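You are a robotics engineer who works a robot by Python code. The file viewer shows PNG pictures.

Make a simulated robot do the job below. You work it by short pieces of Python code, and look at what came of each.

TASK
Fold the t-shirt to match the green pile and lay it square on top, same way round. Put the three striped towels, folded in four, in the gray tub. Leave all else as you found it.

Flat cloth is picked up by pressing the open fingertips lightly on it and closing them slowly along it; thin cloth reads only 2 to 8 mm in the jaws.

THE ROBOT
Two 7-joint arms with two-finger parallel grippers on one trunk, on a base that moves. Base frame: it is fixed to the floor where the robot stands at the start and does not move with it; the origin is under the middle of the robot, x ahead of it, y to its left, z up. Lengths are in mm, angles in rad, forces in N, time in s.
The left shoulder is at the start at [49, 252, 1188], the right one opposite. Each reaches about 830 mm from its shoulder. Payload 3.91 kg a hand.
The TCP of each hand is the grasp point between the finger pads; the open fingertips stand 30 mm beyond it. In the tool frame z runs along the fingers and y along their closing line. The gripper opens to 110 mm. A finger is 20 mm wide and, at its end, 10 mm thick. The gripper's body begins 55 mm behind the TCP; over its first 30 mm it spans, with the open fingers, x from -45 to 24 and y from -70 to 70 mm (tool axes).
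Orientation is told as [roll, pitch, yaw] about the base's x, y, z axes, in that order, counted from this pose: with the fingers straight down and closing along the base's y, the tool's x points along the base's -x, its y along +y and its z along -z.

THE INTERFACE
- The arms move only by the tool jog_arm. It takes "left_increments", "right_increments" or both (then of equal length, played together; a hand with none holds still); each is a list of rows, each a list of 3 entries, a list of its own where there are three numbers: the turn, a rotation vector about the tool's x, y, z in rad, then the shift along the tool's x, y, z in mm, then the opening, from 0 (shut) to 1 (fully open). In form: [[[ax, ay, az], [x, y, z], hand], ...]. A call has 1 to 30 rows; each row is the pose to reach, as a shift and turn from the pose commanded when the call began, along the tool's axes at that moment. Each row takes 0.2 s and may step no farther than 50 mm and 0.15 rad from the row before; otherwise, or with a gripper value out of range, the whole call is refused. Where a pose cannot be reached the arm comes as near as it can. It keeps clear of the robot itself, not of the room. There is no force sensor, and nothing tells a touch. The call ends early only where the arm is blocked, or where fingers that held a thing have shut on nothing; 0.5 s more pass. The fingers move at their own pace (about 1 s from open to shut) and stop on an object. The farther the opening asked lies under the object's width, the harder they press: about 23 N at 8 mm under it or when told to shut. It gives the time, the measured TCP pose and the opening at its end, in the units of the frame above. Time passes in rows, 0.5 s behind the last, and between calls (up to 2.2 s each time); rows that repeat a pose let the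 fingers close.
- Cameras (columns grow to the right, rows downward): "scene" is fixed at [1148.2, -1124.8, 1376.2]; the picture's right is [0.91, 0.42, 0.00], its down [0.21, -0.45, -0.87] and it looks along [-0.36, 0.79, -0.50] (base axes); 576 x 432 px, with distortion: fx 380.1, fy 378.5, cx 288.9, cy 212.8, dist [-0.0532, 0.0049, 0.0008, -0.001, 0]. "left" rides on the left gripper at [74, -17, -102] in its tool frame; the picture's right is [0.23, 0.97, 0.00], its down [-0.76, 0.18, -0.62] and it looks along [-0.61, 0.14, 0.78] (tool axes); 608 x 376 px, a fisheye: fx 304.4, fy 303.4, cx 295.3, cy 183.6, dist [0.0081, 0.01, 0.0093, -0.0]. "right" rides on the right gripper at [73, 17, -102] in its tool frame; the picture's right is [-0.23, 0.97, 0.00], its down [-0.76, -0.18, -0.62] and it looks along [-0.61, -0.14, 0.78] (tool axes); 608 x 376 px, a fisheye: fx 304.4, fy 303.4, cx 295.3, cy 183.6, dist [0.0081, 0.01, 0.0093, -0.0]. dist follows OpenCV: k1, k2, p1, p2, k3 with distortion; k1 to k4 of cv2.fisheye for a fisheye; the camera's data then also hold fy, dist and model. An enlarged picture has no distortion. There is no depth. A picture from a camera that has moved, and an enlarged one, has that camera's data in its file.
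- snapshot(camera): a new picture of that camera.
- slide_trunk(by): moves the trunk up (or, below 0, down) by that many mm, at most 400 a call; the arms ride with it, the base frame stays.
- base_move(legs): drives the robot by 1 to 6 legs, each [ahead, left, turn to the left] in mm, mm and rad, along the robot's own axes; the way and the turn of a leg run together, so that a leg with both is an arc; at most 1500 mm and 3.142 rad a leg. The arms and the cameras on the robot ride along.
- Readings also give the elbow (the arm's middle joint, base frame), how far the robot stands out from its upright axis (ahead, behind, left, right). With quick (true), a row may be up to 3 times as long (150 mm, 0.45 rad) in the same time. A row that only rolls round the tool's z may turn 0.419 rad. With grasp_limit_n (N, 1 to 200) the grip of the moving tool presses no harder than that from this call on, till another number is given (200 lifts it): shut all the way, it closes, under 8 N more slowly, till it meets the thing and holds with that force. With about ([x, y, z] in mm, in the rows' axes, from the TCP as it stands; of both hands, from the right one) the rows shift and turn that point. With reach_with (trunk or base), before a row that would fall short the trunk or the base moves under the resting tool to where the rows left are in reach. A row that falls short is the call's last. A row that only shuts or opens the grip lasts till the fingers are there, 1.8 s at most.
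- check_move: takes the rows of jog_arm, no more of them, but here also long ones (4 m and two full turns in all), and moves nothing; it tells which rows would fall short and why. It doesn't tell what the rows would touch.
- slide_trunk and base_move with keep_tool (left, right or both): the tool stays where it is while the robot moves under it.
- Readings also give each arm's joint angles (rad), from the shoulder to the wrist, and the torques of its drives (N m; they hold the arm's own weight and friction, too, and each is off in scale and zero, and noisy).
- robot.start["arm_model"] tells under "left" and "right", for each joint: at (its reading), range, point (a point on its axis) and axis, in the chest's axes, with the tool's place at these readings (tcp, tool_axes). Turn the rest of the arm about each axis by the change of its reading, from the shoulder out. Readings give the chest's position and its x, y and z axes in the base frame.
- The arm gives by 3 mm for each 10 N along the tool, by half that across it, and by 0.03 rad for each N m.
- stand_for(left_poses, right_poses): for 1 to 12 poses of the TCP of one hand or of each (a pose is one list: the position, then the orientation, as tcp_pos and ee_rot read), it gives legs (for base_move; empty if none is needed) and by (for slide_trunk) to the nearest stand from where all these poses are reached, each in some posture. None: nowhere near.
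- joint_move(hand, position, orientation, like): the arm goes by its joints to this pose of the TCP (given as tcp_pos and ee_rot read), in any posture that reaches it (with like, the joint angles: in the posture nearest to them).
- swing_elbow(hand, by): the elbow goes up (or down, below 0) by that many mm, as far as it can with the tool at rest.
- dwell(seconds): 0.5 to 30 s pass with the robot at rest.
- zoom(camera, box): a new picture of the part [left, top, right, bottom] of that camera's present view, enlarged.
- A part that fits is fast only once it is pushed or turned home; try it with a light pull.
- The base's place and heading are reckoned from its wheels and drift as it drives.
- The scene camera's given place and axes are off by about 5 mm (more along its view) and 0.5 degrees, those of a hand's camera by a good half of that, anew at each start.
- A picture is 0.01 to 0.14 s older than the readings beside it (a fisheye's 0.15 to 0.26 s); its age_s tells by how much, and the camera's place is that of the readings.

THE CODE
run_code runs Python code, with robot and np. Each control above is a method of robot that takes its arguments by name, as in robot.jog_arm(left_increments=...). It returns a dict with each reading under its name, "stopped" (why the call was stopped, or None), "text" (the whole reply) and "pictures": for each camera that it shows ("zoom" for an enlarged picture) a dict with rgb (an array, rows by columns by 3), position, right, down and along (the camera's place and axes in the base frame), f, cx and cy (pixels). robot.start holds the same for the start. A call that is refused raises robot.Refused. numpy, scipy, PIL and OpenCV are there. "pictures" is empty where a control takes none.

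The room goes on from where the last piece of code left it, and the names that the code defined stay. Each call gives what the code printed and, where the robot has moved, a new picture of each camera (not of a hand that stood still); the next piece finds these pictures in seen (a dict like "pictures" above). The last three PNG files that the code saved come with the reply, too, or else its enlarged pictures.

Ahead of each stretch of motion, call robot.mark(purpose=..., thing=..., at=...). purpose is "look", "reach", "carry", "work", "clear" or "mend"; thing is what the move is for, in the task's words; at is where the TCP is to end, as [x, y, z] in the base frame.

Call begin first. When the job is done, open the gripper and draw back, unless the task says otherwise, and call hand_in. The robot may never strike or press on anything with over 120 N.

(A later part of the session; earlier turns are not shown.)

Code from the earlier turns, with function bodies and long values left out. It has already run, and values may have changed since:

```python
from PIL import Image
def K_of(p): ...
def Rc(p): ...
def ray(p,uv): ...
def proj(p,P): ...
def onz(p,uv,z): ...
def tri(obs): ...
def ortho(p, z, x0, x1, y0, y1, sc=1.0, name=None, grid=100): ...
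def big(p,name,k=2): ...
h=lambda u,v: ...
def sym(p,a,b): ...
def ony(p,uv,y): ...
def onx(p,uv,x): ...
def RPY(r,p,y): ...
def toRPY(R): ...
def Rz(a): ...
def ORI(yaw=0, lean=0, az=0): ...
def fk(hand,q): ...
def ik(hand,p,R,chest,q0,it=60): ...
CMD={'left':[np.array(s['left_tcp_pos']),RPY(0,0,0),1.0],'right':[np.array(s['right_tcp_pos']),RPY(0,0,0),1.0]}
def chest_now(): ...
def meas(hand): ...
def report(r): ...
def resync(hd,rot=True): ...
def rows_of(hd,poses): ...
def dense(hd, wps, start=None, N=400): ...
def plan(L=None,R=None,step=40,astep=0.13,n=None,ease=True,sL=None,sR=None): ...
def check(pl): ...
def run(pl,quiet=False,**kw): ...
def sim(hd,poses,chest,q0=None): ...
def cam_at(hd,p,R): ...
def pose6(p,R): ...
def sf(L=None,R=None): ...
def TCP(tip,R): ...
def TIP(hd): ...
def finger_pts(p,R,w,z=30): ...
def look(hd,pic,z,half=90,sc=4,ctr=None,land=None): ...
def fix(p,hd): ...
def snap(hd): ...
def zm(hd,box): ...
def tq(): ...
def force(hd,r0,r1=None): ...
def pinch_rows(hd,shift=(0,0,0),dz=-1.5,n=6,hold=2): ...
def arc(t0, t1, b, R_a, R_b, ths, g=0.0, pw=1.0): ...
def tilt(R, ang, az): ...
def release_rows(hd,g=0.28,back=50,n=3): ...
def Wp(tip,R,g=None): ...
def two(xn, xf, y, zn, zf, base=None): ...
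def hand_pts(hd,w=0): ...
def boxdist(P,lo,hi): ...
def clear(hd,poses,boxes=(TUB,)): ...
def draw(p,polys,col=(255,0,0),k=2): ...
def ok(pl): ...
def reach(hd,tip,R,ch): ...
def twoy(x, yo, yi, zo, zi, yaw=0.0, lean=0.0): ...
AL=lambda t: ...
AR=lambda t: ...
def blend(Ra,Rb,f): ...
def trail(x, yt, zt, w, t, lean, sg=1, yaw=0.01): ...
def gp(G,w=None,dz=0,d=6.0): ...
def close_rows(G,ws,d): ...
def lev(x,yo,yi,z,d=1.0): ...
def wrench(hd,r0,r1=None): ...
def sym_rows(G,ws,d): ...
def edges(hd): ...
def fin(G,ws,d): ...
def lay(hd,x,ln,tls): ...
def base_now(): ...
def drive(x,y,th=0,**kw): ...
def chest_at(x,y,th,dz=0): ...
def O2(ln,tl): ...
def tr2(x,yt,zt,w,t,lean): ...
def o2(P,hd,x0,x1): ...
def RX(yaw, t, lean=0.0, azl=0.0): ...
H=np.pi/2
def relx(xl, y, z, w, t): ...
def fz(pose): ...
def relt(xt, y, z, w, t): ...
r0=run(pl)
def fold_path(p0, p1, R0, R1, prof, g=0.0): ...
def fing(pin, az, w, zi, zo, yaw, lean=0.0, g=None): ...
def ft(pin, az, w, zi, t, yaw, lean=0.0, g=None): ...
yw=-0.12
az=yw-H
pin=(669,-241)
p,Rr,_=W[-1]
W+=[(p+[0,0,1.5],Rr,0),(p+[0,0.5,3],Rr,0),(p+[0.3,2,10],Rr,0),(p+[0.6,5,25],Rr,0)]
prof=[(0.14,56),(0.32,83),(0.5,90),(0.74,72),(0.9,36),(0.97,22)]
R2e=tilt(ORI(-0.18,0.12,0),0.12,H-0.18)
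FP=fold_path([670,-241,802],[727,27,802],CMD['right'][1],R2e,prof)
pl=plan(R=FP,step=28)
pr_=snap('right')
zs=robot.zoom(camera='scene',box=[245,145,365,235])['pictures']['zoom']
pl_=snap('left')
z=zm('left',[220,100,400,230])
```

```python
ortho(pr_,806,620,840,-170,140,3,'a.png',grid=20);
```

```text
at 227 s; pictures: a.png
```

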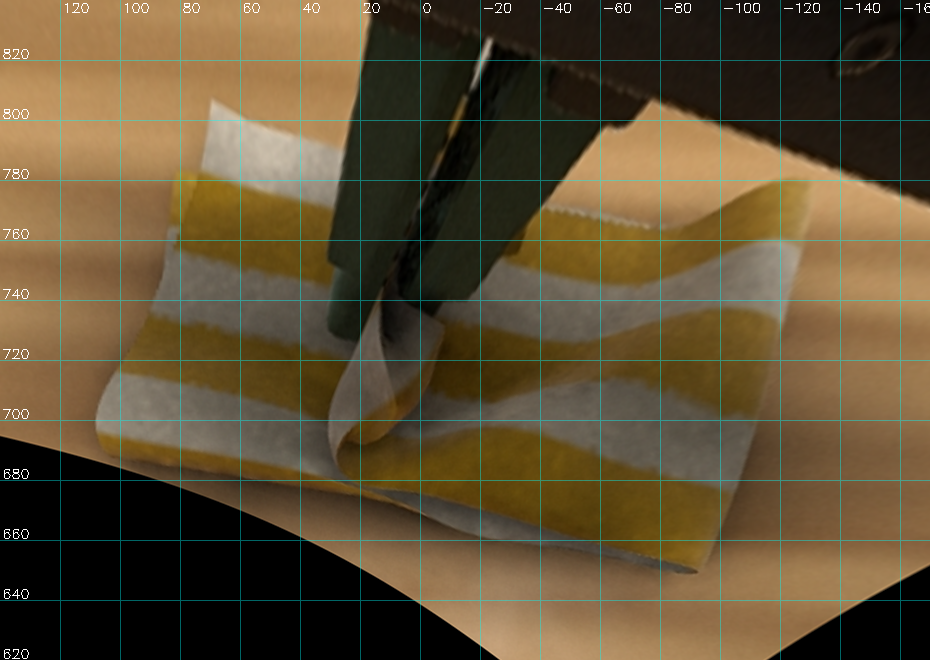

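```python
yw=-0.19; azb=yw-H; azf=yw+H; ln=0.12
lead=(726,21)
W=[ft(lead,azb,w,z,-0.12,yw,ln) for w,z in((16,820),(32,820),(48,820),(62,821),(64,821))]
uf=np.array([np.cos(azf),np.sin(azf)]); tr0=np.array(lead)-64*uf
W+=[ft(tr0+uf*s,azf,w,z,t,yw,ln) for s,w,z,t in((12,64,815,0.16),(32,64,814.5,0.22),(52,62,814,0.29),(72,58,813,0.36),(90,54,812,0.42),(106,50,811,0.46))]
for w in W: print(fz(w))
pl={'right':W}; ok(pl); r=run(pl)
pr_=snap('right'); ortho(pr_,806,620,840,-170,140,3,'a.png',grid=20)
zs=robot.zoom(camera='scene',box=[265,145,365,220])['pictures']['zoom']; Image.fromarray(zs['rgb']).save('b.png')
pl_=snap('left'); z=zm('left',[220,100,400,230]); Image.fromarray(z['rgb']).save('c.png')
```

```text
[(722, 1, 816.9), (727, 26, 820.0)]
[(719, -15, 815.0), (727, 26, 820.0)]
[(716, -31, 813.1), (727, 26, 820.0)]
[(713, -44, 812.4), (727, 26, 821.0)]
[(713, -46, 812.1), (727, 26, 821.0)]
[(715, -35, 813.4), (729, 37, 825.2)]
[(719, -15, 812.3), (733, 56, 828.5)]
[(723, 5, 811.2), (736, 72, 831.8)]
[(727, 24, 809.6), (739, 87, 833.5)]
[(730, 42, 808.0), (741, 99, 834.1)]
[(733, 58, 806.7), (743, 111, 833.3)]
every row is in reach
left [ 680.5  229.2 1009.3] rpy [0.002, -0.001, -1.548] w 44.6 | off [ 0.5 -0.8 -0.7] [-0.001 -0.002 -0.002] q [ 1.92  1.16 -1.51  2.01  1.58 -1.61 -0.68]
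right [732.5  70.8 848.7] rpy [0.461, -0.108, -0.241] w 49.9 | off [ 0.4 -1.1 -1.3] [-0.002 -0.     0.002] q [ 1.76 -0.14 -1.88  1.19 -1.78  0.78 -1.5 ]
t 229.4 base [238.5, -95.2, -0.026] chest [267.9, -97.6, 1195.5] pitch 0.369
at 229 s; pictures: scene, right, a.png, b.png, c.png
```

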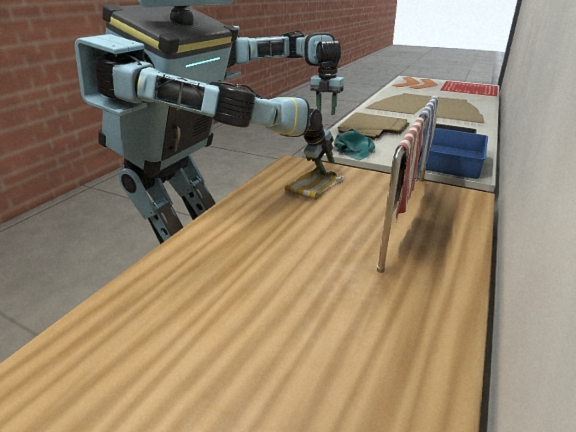

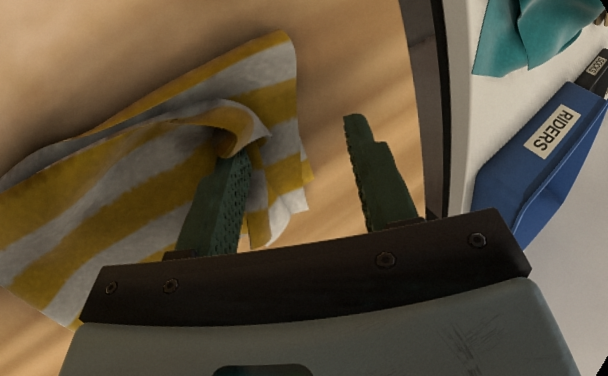

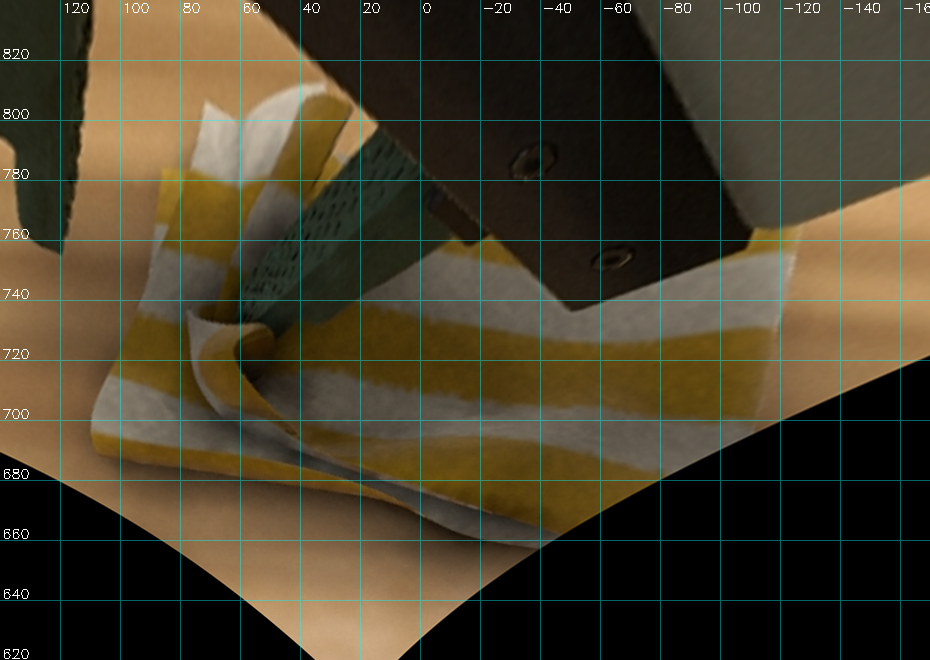

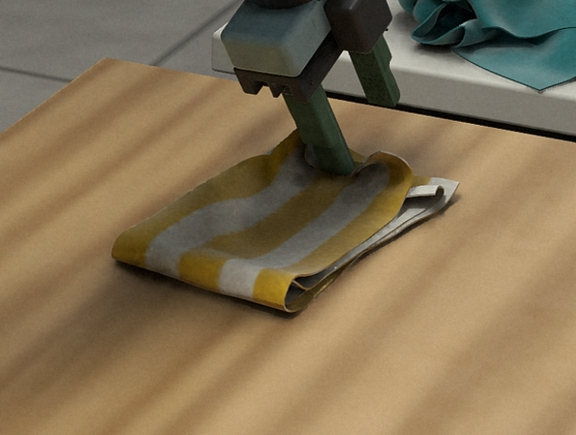

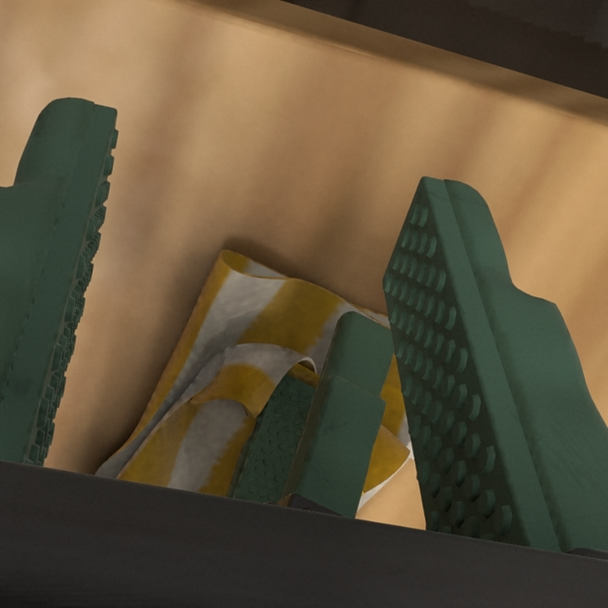

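```python
W=[ft(tr0+uf*s,azf,w,z,t,yw,ln) for s,w,z,t in((120,50,811,0.49),(134,50,811,0.52),(148,50,811,0.55),(160,50,812,0.58),(166,50,826,0.58),(160,50,860,0.52),(135,50,895,0.42))]
for w in W: print(fz(w))
pl={'right':W}; ok(pl); r=run(pl)
pr_=snap('right'); ortho(pr_,806,620,840,-170,140,3,'a.png',grid=20)
zs=robot.zoom(camera='scene',box=[265,145,365,220])['pictures']['zoom']; Image.fromarray(zs['rgb']).save('b.png')
pl_=snap('left'); z=zm('left',[220,100,400,230]); Image.fromarray(z['rgb']).save('c.png')
```

```text
[(736, 72, 806.4), (746, 124, 834.7)]
[(738, 85, 806.2), (748, 137, 836.0)]
[(741, 99, 805.9), (751, 150, 837.3)]
[(743, 111, 806.7), (753, 160, 839.6)]
[(744, 117, 820.7), (754, 166, 853.6)]
[(743, 111, 855.2), (753, 162, 885.0)]
[(739, 86, 891.0), (749, 140, 915.5)]
every row is in reach
left [ 680.7  229.3 1009. ] rpy [0.002, -0.001, -1.548] w 44.6 | off [ 0.7 -0.7 -1. ] [-0.001 -0.002 -0.002] q [ 1.92  1.16 -1.51  2.01  1.58 -1.61 -0.68]
right [738.5 100.4 931.7] rpy [0.421, -0.108, -0.237] w 49.9 | off [ 0.6 -1.5 -1.9] [-0.001  0.002  0.002] q [ 1.89 -0.22 -1.79  1.12 -1.64  0.94 -1.55]
t 231.4 base [238.5, -95.2, -0.026] chest [267.7, -97.1, 1196.2] pitch 0.367
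at 231 s; pictures: scene, right, a.png, b.png, c.png
```

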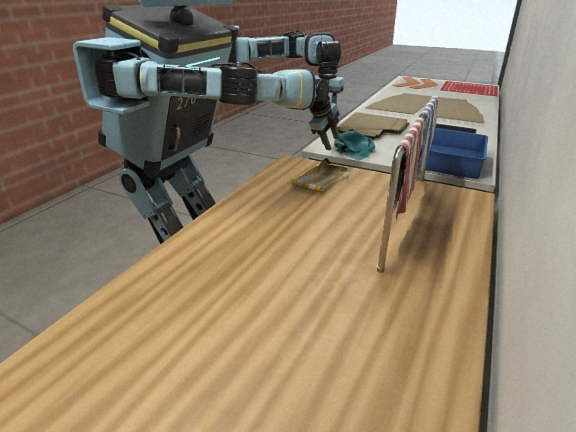

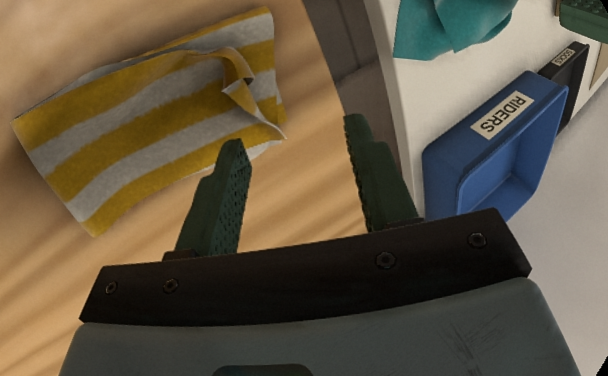

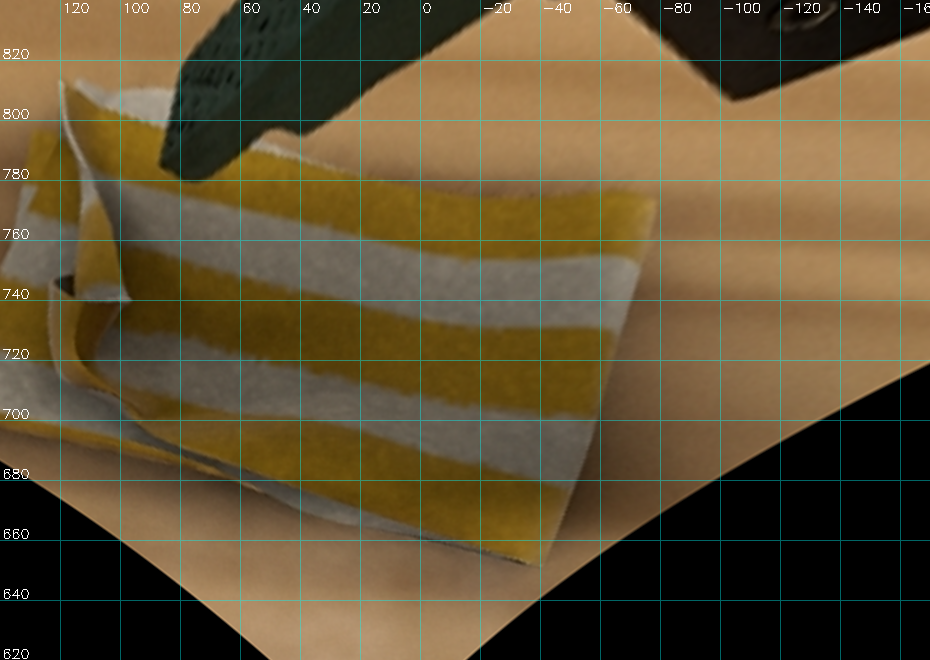

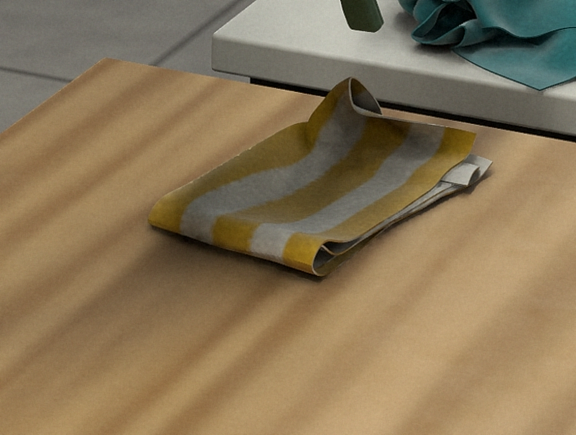

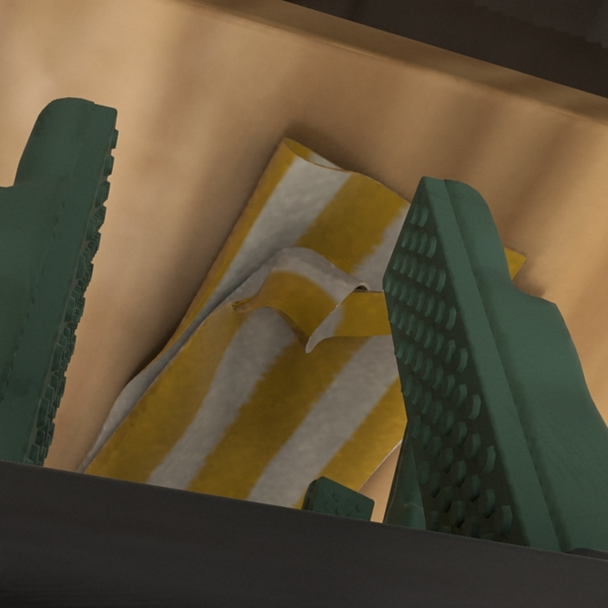

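```python
yw=-0.26; azb=yw-H; azf=yw+H; uf=np.array([np.cos(azf),np.sin(azf)])
RI=tilt(ORI(yw-H),0.55,azb)
def iron(c,zl,w=60,R_=None): 
    R_=RI if R_ is None else R_
    return Wp([c[0],c[1],zl+10*np.sin(0.55)],R_,w/110)
c0=np.array([745,58.])
R=[Wp([728,30,900],tilt(ORI(yw),0.15,azf),0.42),ft((717,-22),azb,46,838,-0.05,yw)]
L=[Wp([720,185,945],tilt(ORI(yw-H+0.1),0.2,azb),0.5),iron(c0+uf*10,862)]
pl=plan(L=L,R=R,step=30,astep=0.1); print(len(pl['left'])); ok(pl)
robot.mark(purpose='reach',thing='yellow striped towel',at=[float(v) for v in R[-1][0]])
r0=run(pl)
pr_=snap('right'); pl_=snap('left')
a=look('left',pl_,806,half=90,sc=3.4); b=look('right',pr_,806,half=90,sc=3.4)
Image.fromarray(np.hstack([a,b])).save('a.png')
zs=robot.zoom(camera='scene',box=[265,145,365,220])['pictures']['zoom']; Image.fromarray(zs['rgb']).save('b.png')
```

```text
9
every row is in reach
left [752.2  80.5 892.9] rpy [0.003, -0.552, -1.838] w 59.5 | off [ 0.6 -2.3  0.1] [-0.003 -0.002 -0.006] q [ 1.62  0.8  -1.48  1.53  1.87 -1.18 -1.22]
right [711.9 -47.6 865.7] rpy [0.049, -0.002, -0.26] w 46.8 | off [ 1.2 -2.  -1.1] [-0.001 -0.002 -0.   ] q [ 1.88  0.   -1.91  1.36 -1.56  1.18 -1.54]
t 233.6 base [238.5, -95.2, -0.026] chest [268.2, -97.6, 1195.0] pitch 0.37
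at 234 s; pictures: scene, right, left, a.png, b.png
```

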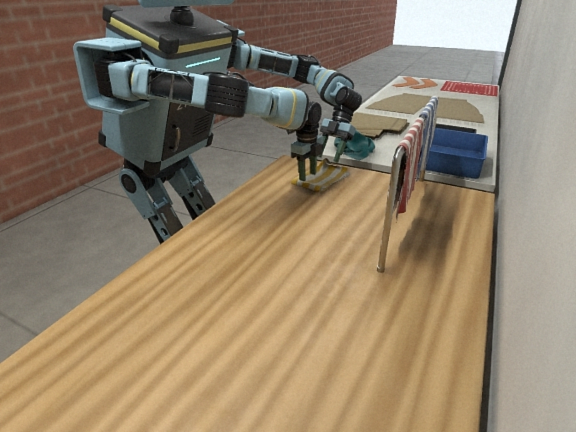

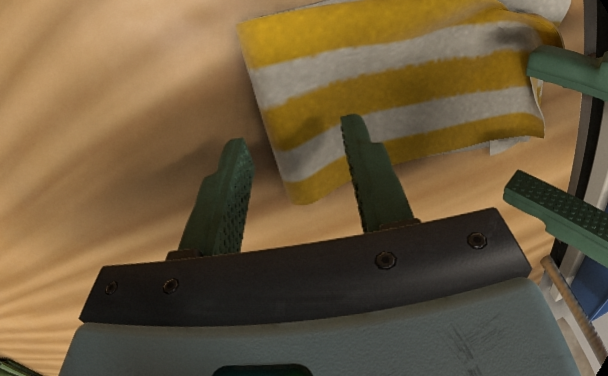

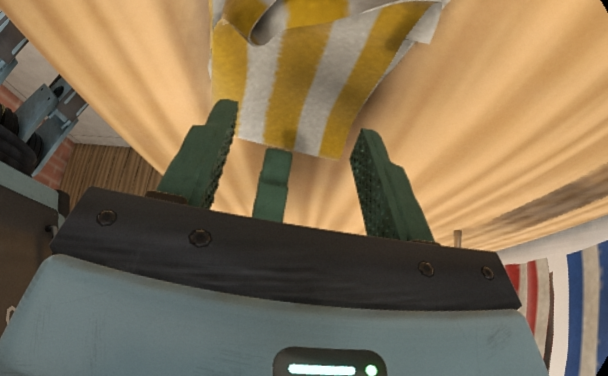

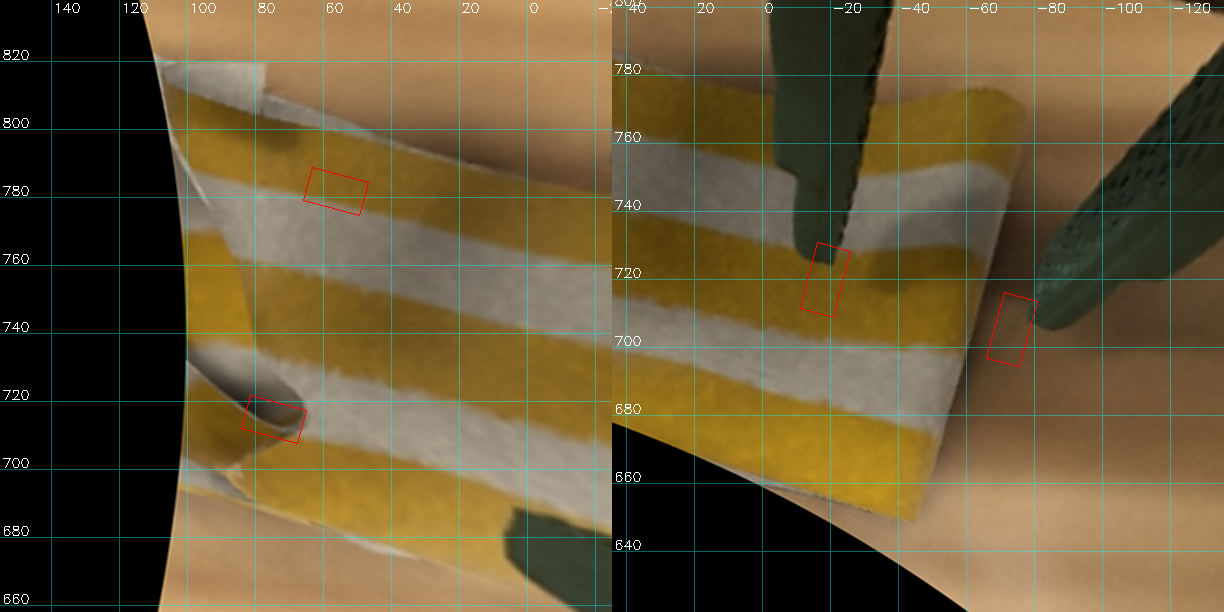

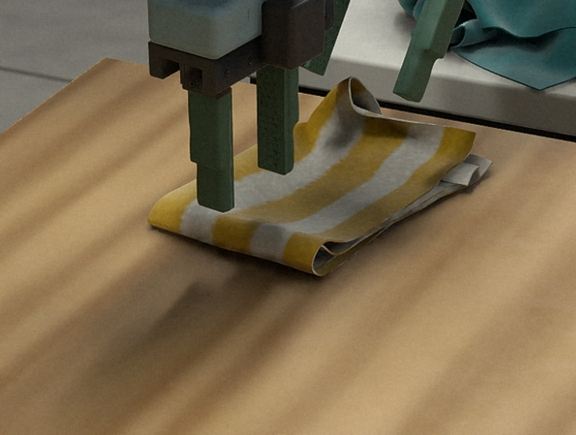

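```python
pinR=(716,-22)
R=[fing(pinR,azb,46,815,810.5,yw),fing(pinR,azb,46,800.3,795.8,yw)]
c0=np.array([746,55.])
L=[iron(c0-uf*2,830),iron(c0,810)]
pl=plan(L=L,R=R,n=5); ok(pl)
robot.mark(purpose='work',thing='yellow striped towel',at=[775,175,840])
r=run(pl); print(edges('right'),force('right',r0),edges('left'))
W=[iron(c0+uf*s,z) for s,z in((10,808),(25,807),(40,806),(55,805.5),(70,805),(84,804.5),(96,804.5))]
for w in W: print(fz(w))
pl={'left':W}; ok(pl); r=run(pl); print(edges('left'),force('left',r0))
pr_=snap('right'); pl_=snap('left')
big(pl_,'a.png',2)
zs=robot.zoom(camera='scene',box=[265,145,365,220])['pictures']['zoom']; Image.fromarray(zs['rgb']).save('b.png')
```

```text
every row is in reach
left [750.1  68.4 840.4] rpy [0.004, -0.55, -1.84] w 59.5 | off [ 0.1 -1.8 -0.4] [-0.001 -0.003 -0.007] q [ 1.52  0.74 -1.49  1.46  1.82 -1.11 -1.26]
right [710.2 -48.2 830.5] rpy [0.093, -0.005, -0.26] w 46.8 | off [ 0.8 -1.2  2.6] [-0.006 -0.004 -0.   ] q [ 1.82  0.01 -1.94  1.34 -1.62  1.1  -1.54]
t 235.0 base [238.4, -95.2, -0.026] chest [267.3, -97.6, 1195.2] pitch 0.369
[(-73, 797.5), (-18, 802.8)] [-0.5 -1.6  6.9] [(62, 809.5), (44, 809.7)]
[(715, 74, 808.0), (782, 56, 808.0)]
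[(719, 88, 807.0), (786, 70, 807.0)]
[(722, 103, 806.0), (790, 85, 806.0)]
[(726, 117, 805.5), (794, 99, 805.5)]
[(730, 132, 805.0), (798, 114, 805.0)]
[(734, 145, 804.5), (801, 127, 804.5)]
[(737, 157, 804.5), (805, 139, 804.5)]
every row is in reach
left [775.4 162.  836.5] rpy [0.005, -0.555, -1.839] w 59.5 | off [ 0.7 -0.9  1.2] [-0.006 -0.003 -0.006] q [ 1.52  0.81 -1.46  1.25  1.93 -1.22 -1.54]
right [710.2 -48.2 830.4] rpy [0.091, -0.005, -0.26] w 46.8 | off [ 0.8 -1.2  2.5] [-0.008 -0.003 -0.   ] q [ 1.81  0.01 -1.94  1.34 -1.62  1.1  -1.54]
t 236.8 base [238.5, -95.2, -0.026] chest [267.1, -97.6, 1195.4] pitch 0.369
[(156, 805.6), (138, 805.9)] [ 1.  -2.5  0.7]
at 237 s; pictures: scene, right, left, a.png, b.png
```

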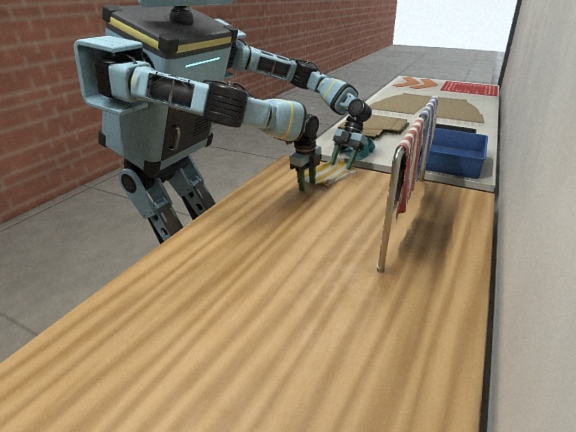

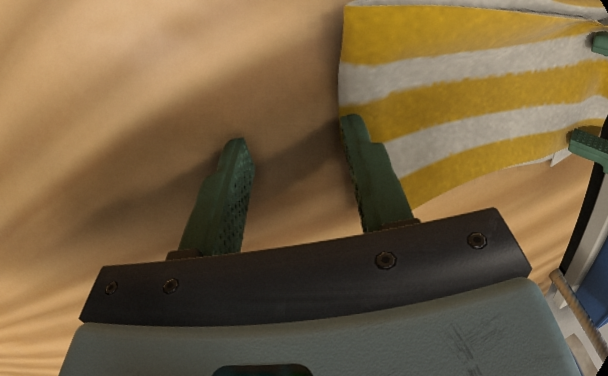

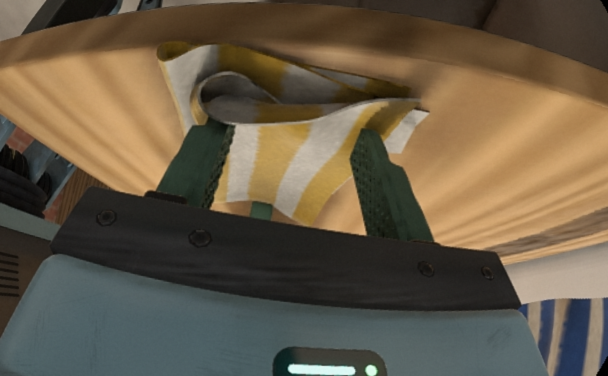

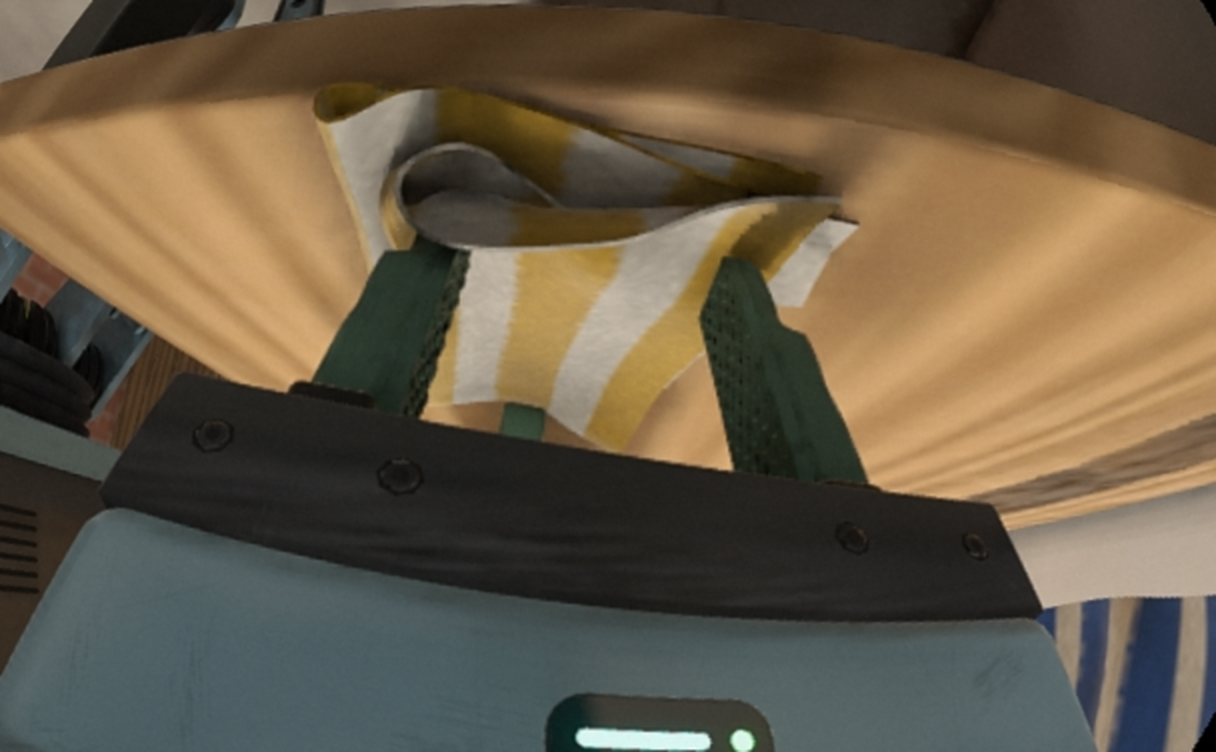

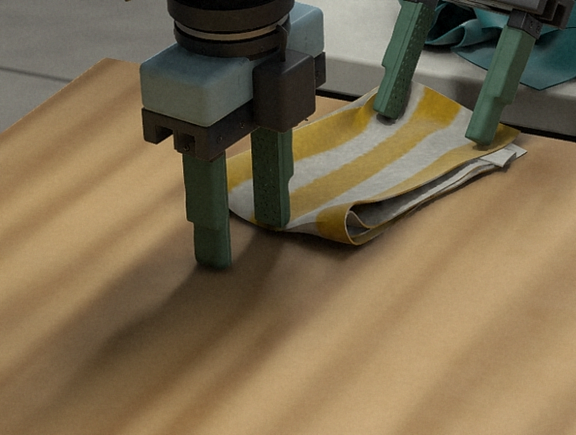

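```python
pinR=np.array([716,-22.])+uf*40
R=[fing(np.array([716,-22.]),azb,46,818,813.5,yw),fing(np.array([716,-22.])+uf*14,azb,48,830,825.5,yw),fing(pinR,azb,50,830,825.5,yw)]
pl=plan(R=R,n=4); ok(pl)
robot.mark(purpose='reach',thing='yellow striped towel',at=[float(v) for v in R[-1][0]])
r0=run(pl)
pr_=snap('right'); 
b=look('right',pr_,808,half=90,sc=4)
Image.fromarray(b).save('a.png')
zs=robot.zoom(camera='scene',box=[275,140,365,208])['pictures']['zoom']; Image.fromarray(zs['rgb']).save('b.png')
```

```text
every row is in reach
left [775.7 161.6 836.6] rpy [0.004, -0.552, -1.84] w 59.5 | off [ 1.  -1.3  1.3] [-0.003 -0.003 -0.007] q [ 1.52  0.81 -1.46  1.26  1.93 -1.22 -1.53]
right [719.5 -11.8 856.7] rpy [0.087, 0.0, -0.26] w 49.9 | off [ 0.3 -1.8 -0.9] [-0.003  0.001  0.   ] q [ 1.83 -0.09 -1.89  1.22 -1.57  1.16 -1.58]
t 238.2 base [238.5, -95.2, -0.026] chest [267.6, -97.6, 1195.3] pitch 0.369
at 238 s; pictures: scene, right, a.png, b.png
```

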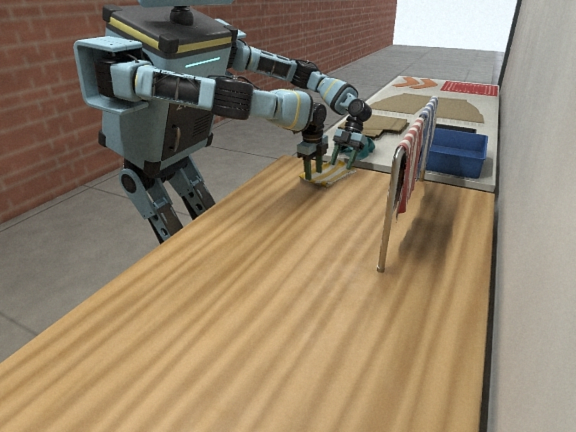

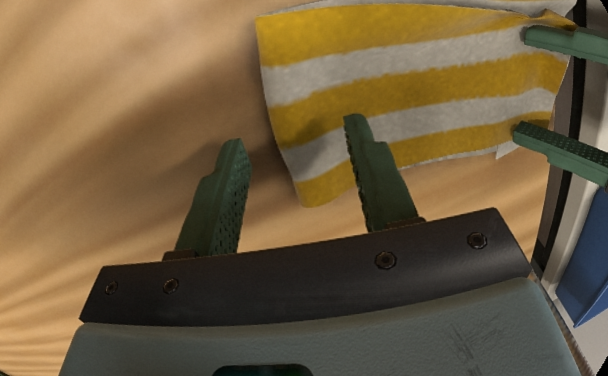

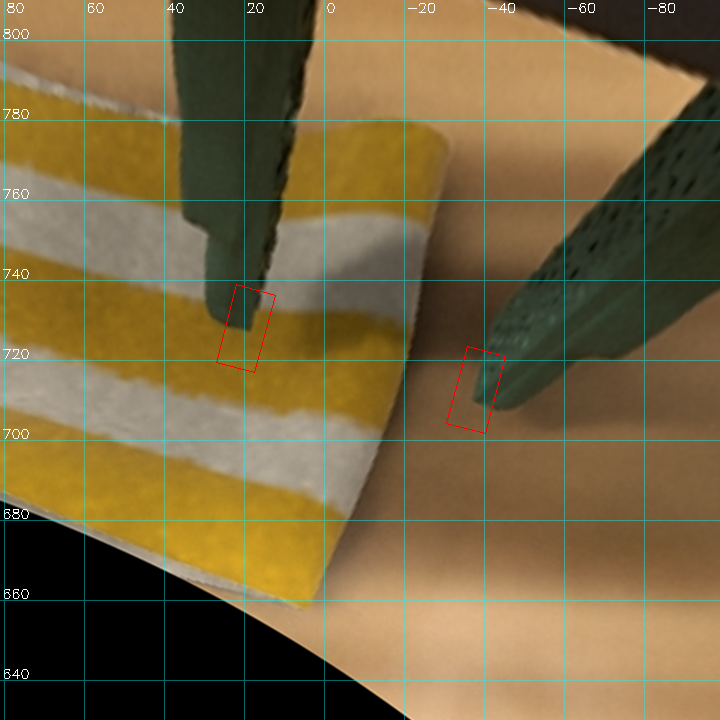

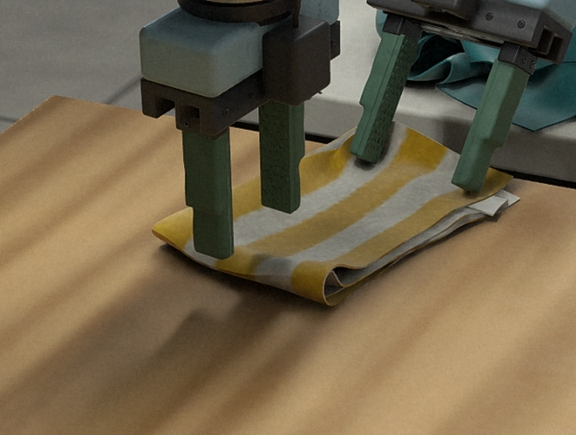

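```python
pinR=pinR+uf*4
W=[fing(pinR,azb,50,815,811.5,yw),fing(pinR,azb,50,804,800.5,yw),fing(pinR,azb,50,799.3,795.8,yw),fing(pinR,azb,50,799.2,795.7,yw)]
W+=[fing(pinR-uf*s,azb,w,799.2,799.2-d,yw) for s,w,d in((1,42,3.4),(2,35,3.2),(3,28,3.0),(4,21,2.6),(5,14,2.2))]
W.append(fing(pinR-uf*6,azb,6,799.6,797.4,yw,g=0)); p,Rr,_=W[-1]; U=np.r_[uf,0]
W+=[(p+[0,0,1.5],Rr,0),(p+[0,0,3],Rr,0),(p-U*2+[0,0,9],Rr,0)]
robot.mark(purpose='carry',thing='yellow striped towel',at=[700,-60,1100])
pl={'right':W}; ok(pl); r=run(pl)
pr_=snap('right'); big(pr_,'a.png',2)
zs=robot.zoom(camera='scene',box=[275,140,365,208])['pictures']['zoom']; Image.fromarray(zs['rgb']).save('b.png')
```

```text
every row is in reach
left [775.1 160.8 836.5] rpy [0.005, -0.552, -1.84] w 59.5 | off [ 0.4 -2.1  1.2] [-0.003 -0.004 -0.007] q [ 1.52  0.81 -1.46  1.26  1.92 -1.22 -1.53]
right [723.9   4.6 836.5] rpy [0.121, -0.007, -0.262] w 9.3 | off [ 0.4 -1.8 -1.5] [-0.003 -0.006 -0.002] q [ 1.78 -0.13 -1.89  1.13 -1.59  1.11 -1.61]
t 241.1 base [238.5, -95.2, -0.026] chest [267.5, -97.7, 1195.3] pitch 0.369
at 241 s; pictures: scene, right, a.png, b.png
```

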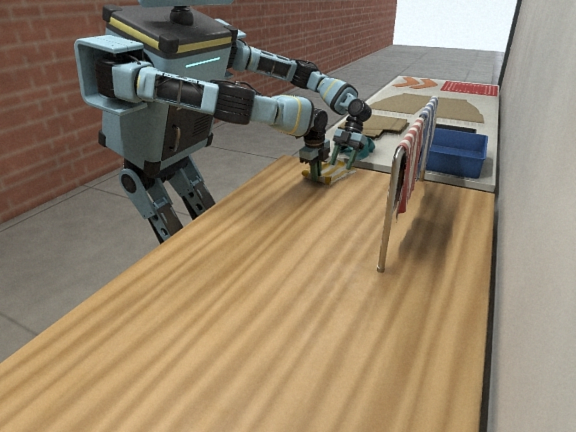

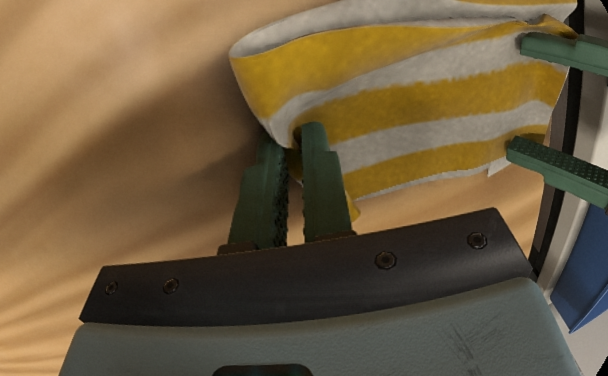

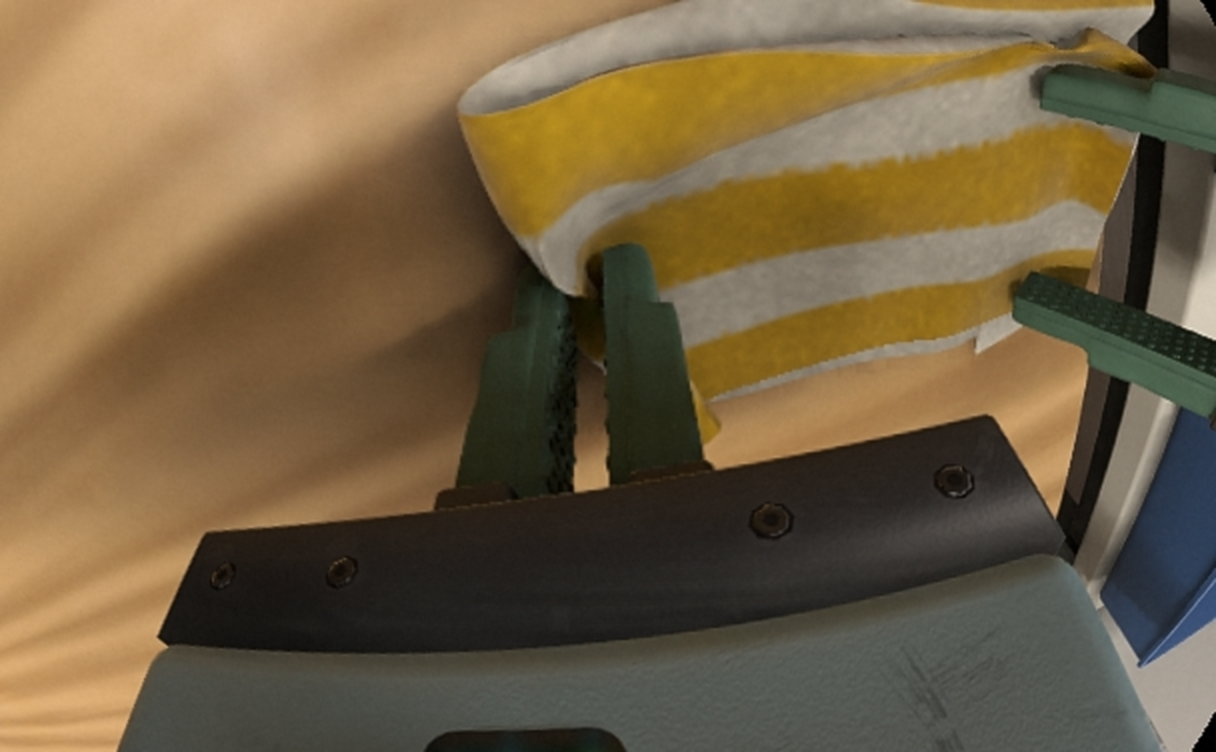

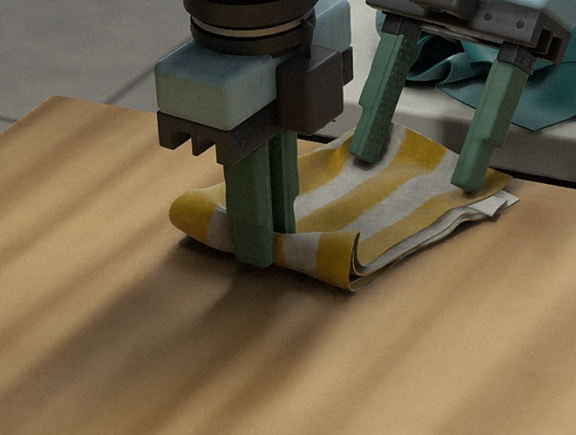

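```python
p,Rr,_=CMD['right']; pL,RL_,gL=CMD['left']
pl={'right':[(p-U*s+[0,0,z],Rr,0) for s,z in((8,1),(22,2),(38,4),(52,8))],'left':[(pL+[0,0,1.2],RL_,gL)]*4}
p2=plan(R=[Wp([700,-80,880],ORI(-0.22),0),Wp([680,-170,1020],ORI(-0.12),0),Wp([645,-400,1100],ORI(-0.03),0)],
        L=[(pL+[0,0,50],RL_,gL),Wp([680,170,1080],ORI(-H),0.4)],sR=pl['right'][-1],sL=pl['left'][-1],step=36)
for hd in pl: pl[hd]+=p2[hd]
print(len(pl['left'])); ok(pl); r=run(pl)
pr_=snap('right'); big(pr_,'a.png',2)
zs=robot.zoom(camera='scene',box=[150,90,330,260])['pictures']['zoom']; Image.fromarray(zs['rgb']).save('b.png')
```

```text
19
every row is in reach
left [ 680.4  169.6 1109.8] rpy [0.003, -0.005, -1.574] w 45.6 | off [ 0.4 -0.4 -0.2] [-0.005 -0.003 -0.003] q [ 2.12  1.   -1.45  1.97  1.77 -1.77 -0.55]
right [ 645.1 -400.7 1130.2] rpy [-0.005, -0.005, -0.03] w 9.3 | off [ 0.1 -0.7  0.2] [-0.005 -0.005 -0.   ] q [ 2.38  1.06 -1.7   2.03 -1.26  1.71 -2.16]
t 245.5 base [238.5, -95.2, -0.026] chest [267.2, -97.7, 1197.1] pitch 0.365
at 246 s; pictures: scene, right, left, a.png, b.png
```

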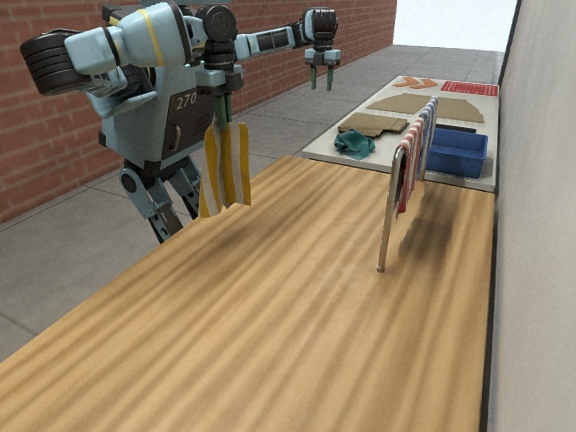

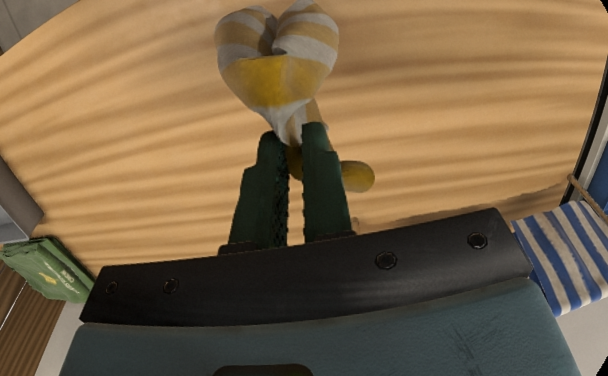

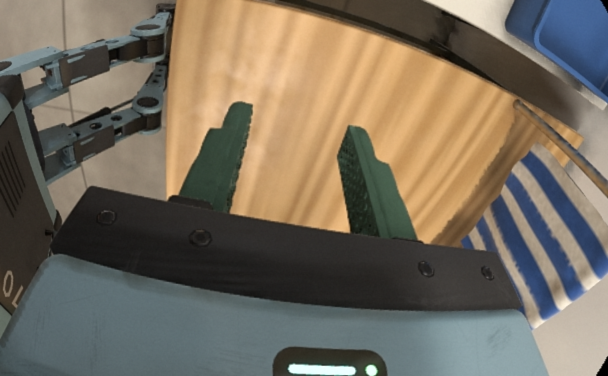

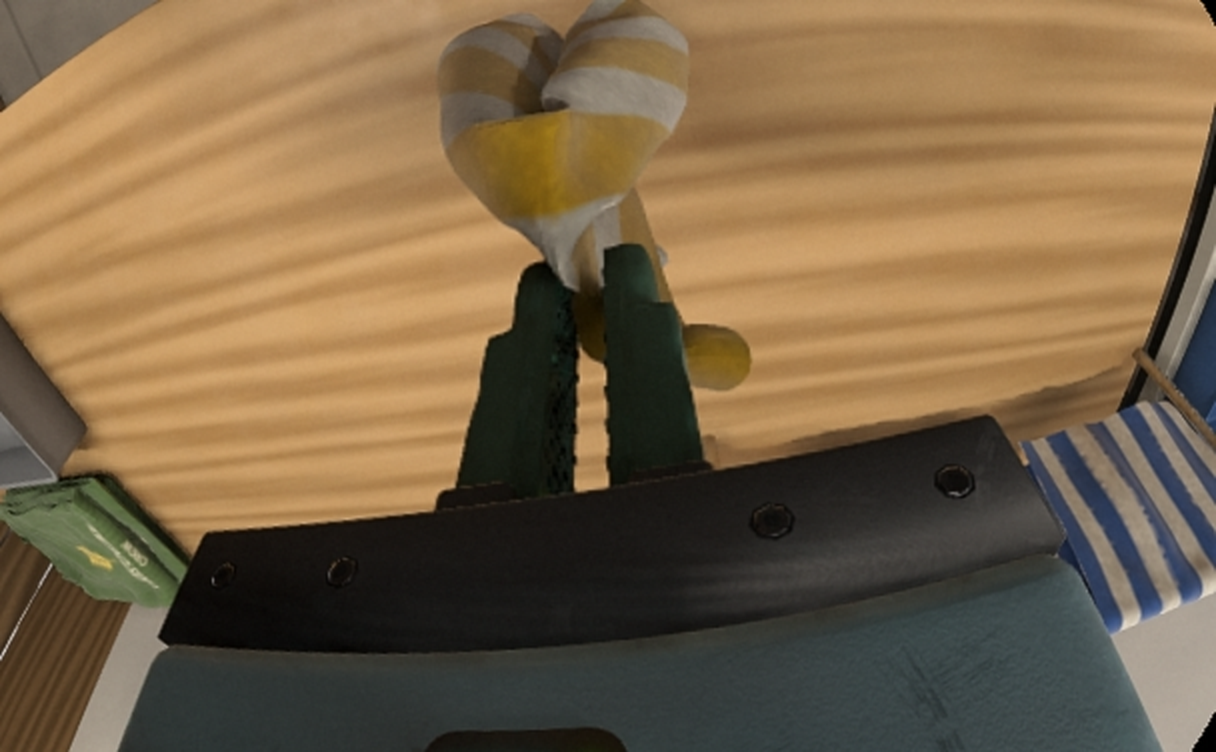

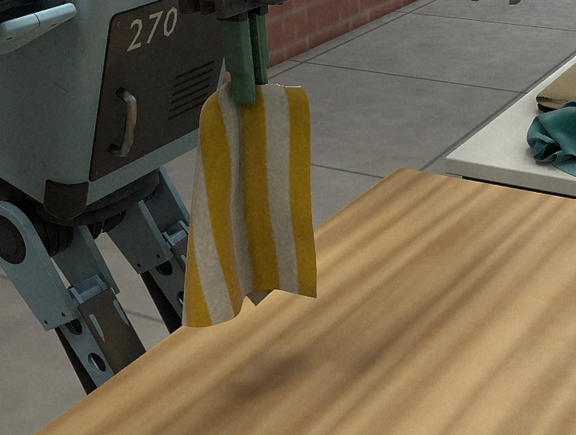

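```python
robot.mark(purpose='carry',thing='yellow striped towel',at=[700,-1200,1130])
r=drive(290,-900,0.0)
pr_=snap('right'); pl_=snap('left')
ortho(pr_,887,500,1000,-1600,-1050,1.6,'a.png',grid=50); ortho(pr_,803,500,1000,-1600,-1050,1.6,'b.png',grid=50)
z=zm('left',[150,0,450,220]); Image.fromarray(z['rgb']).save('c.png'); P16={'left':pl_,'right':pr_}
```

```text
left [ 726.  -625.2 1109.5] rpy [0.002, -0.005, -1.56] w 45.6 | off [0. 0. 0.] [-0.005 -0.002 -0.003] q [ 2.12  1.   -1.45  1.97  1.77 -1.77 -0.55]
right [  699.  -1195.6  1130.2] rpy [-0.007, -0.005, -0.017] w 9.3 | off [0. 0. 0.] [-0.007 -0.005 -0.001] q [ 2.38  1.06 -1.7   2.02 -1.26  1.71 -2.16]
t 253.7 base [287.6, -898.2, -0.008] chest [316.6, -898.2, 1197.4] pitch 0.365
base [ 2.86202e+02 -8.97884e+02 -1.00000e-02]
at 255 s; pictures: scene, right, left, a.png, b.png, c.png
```

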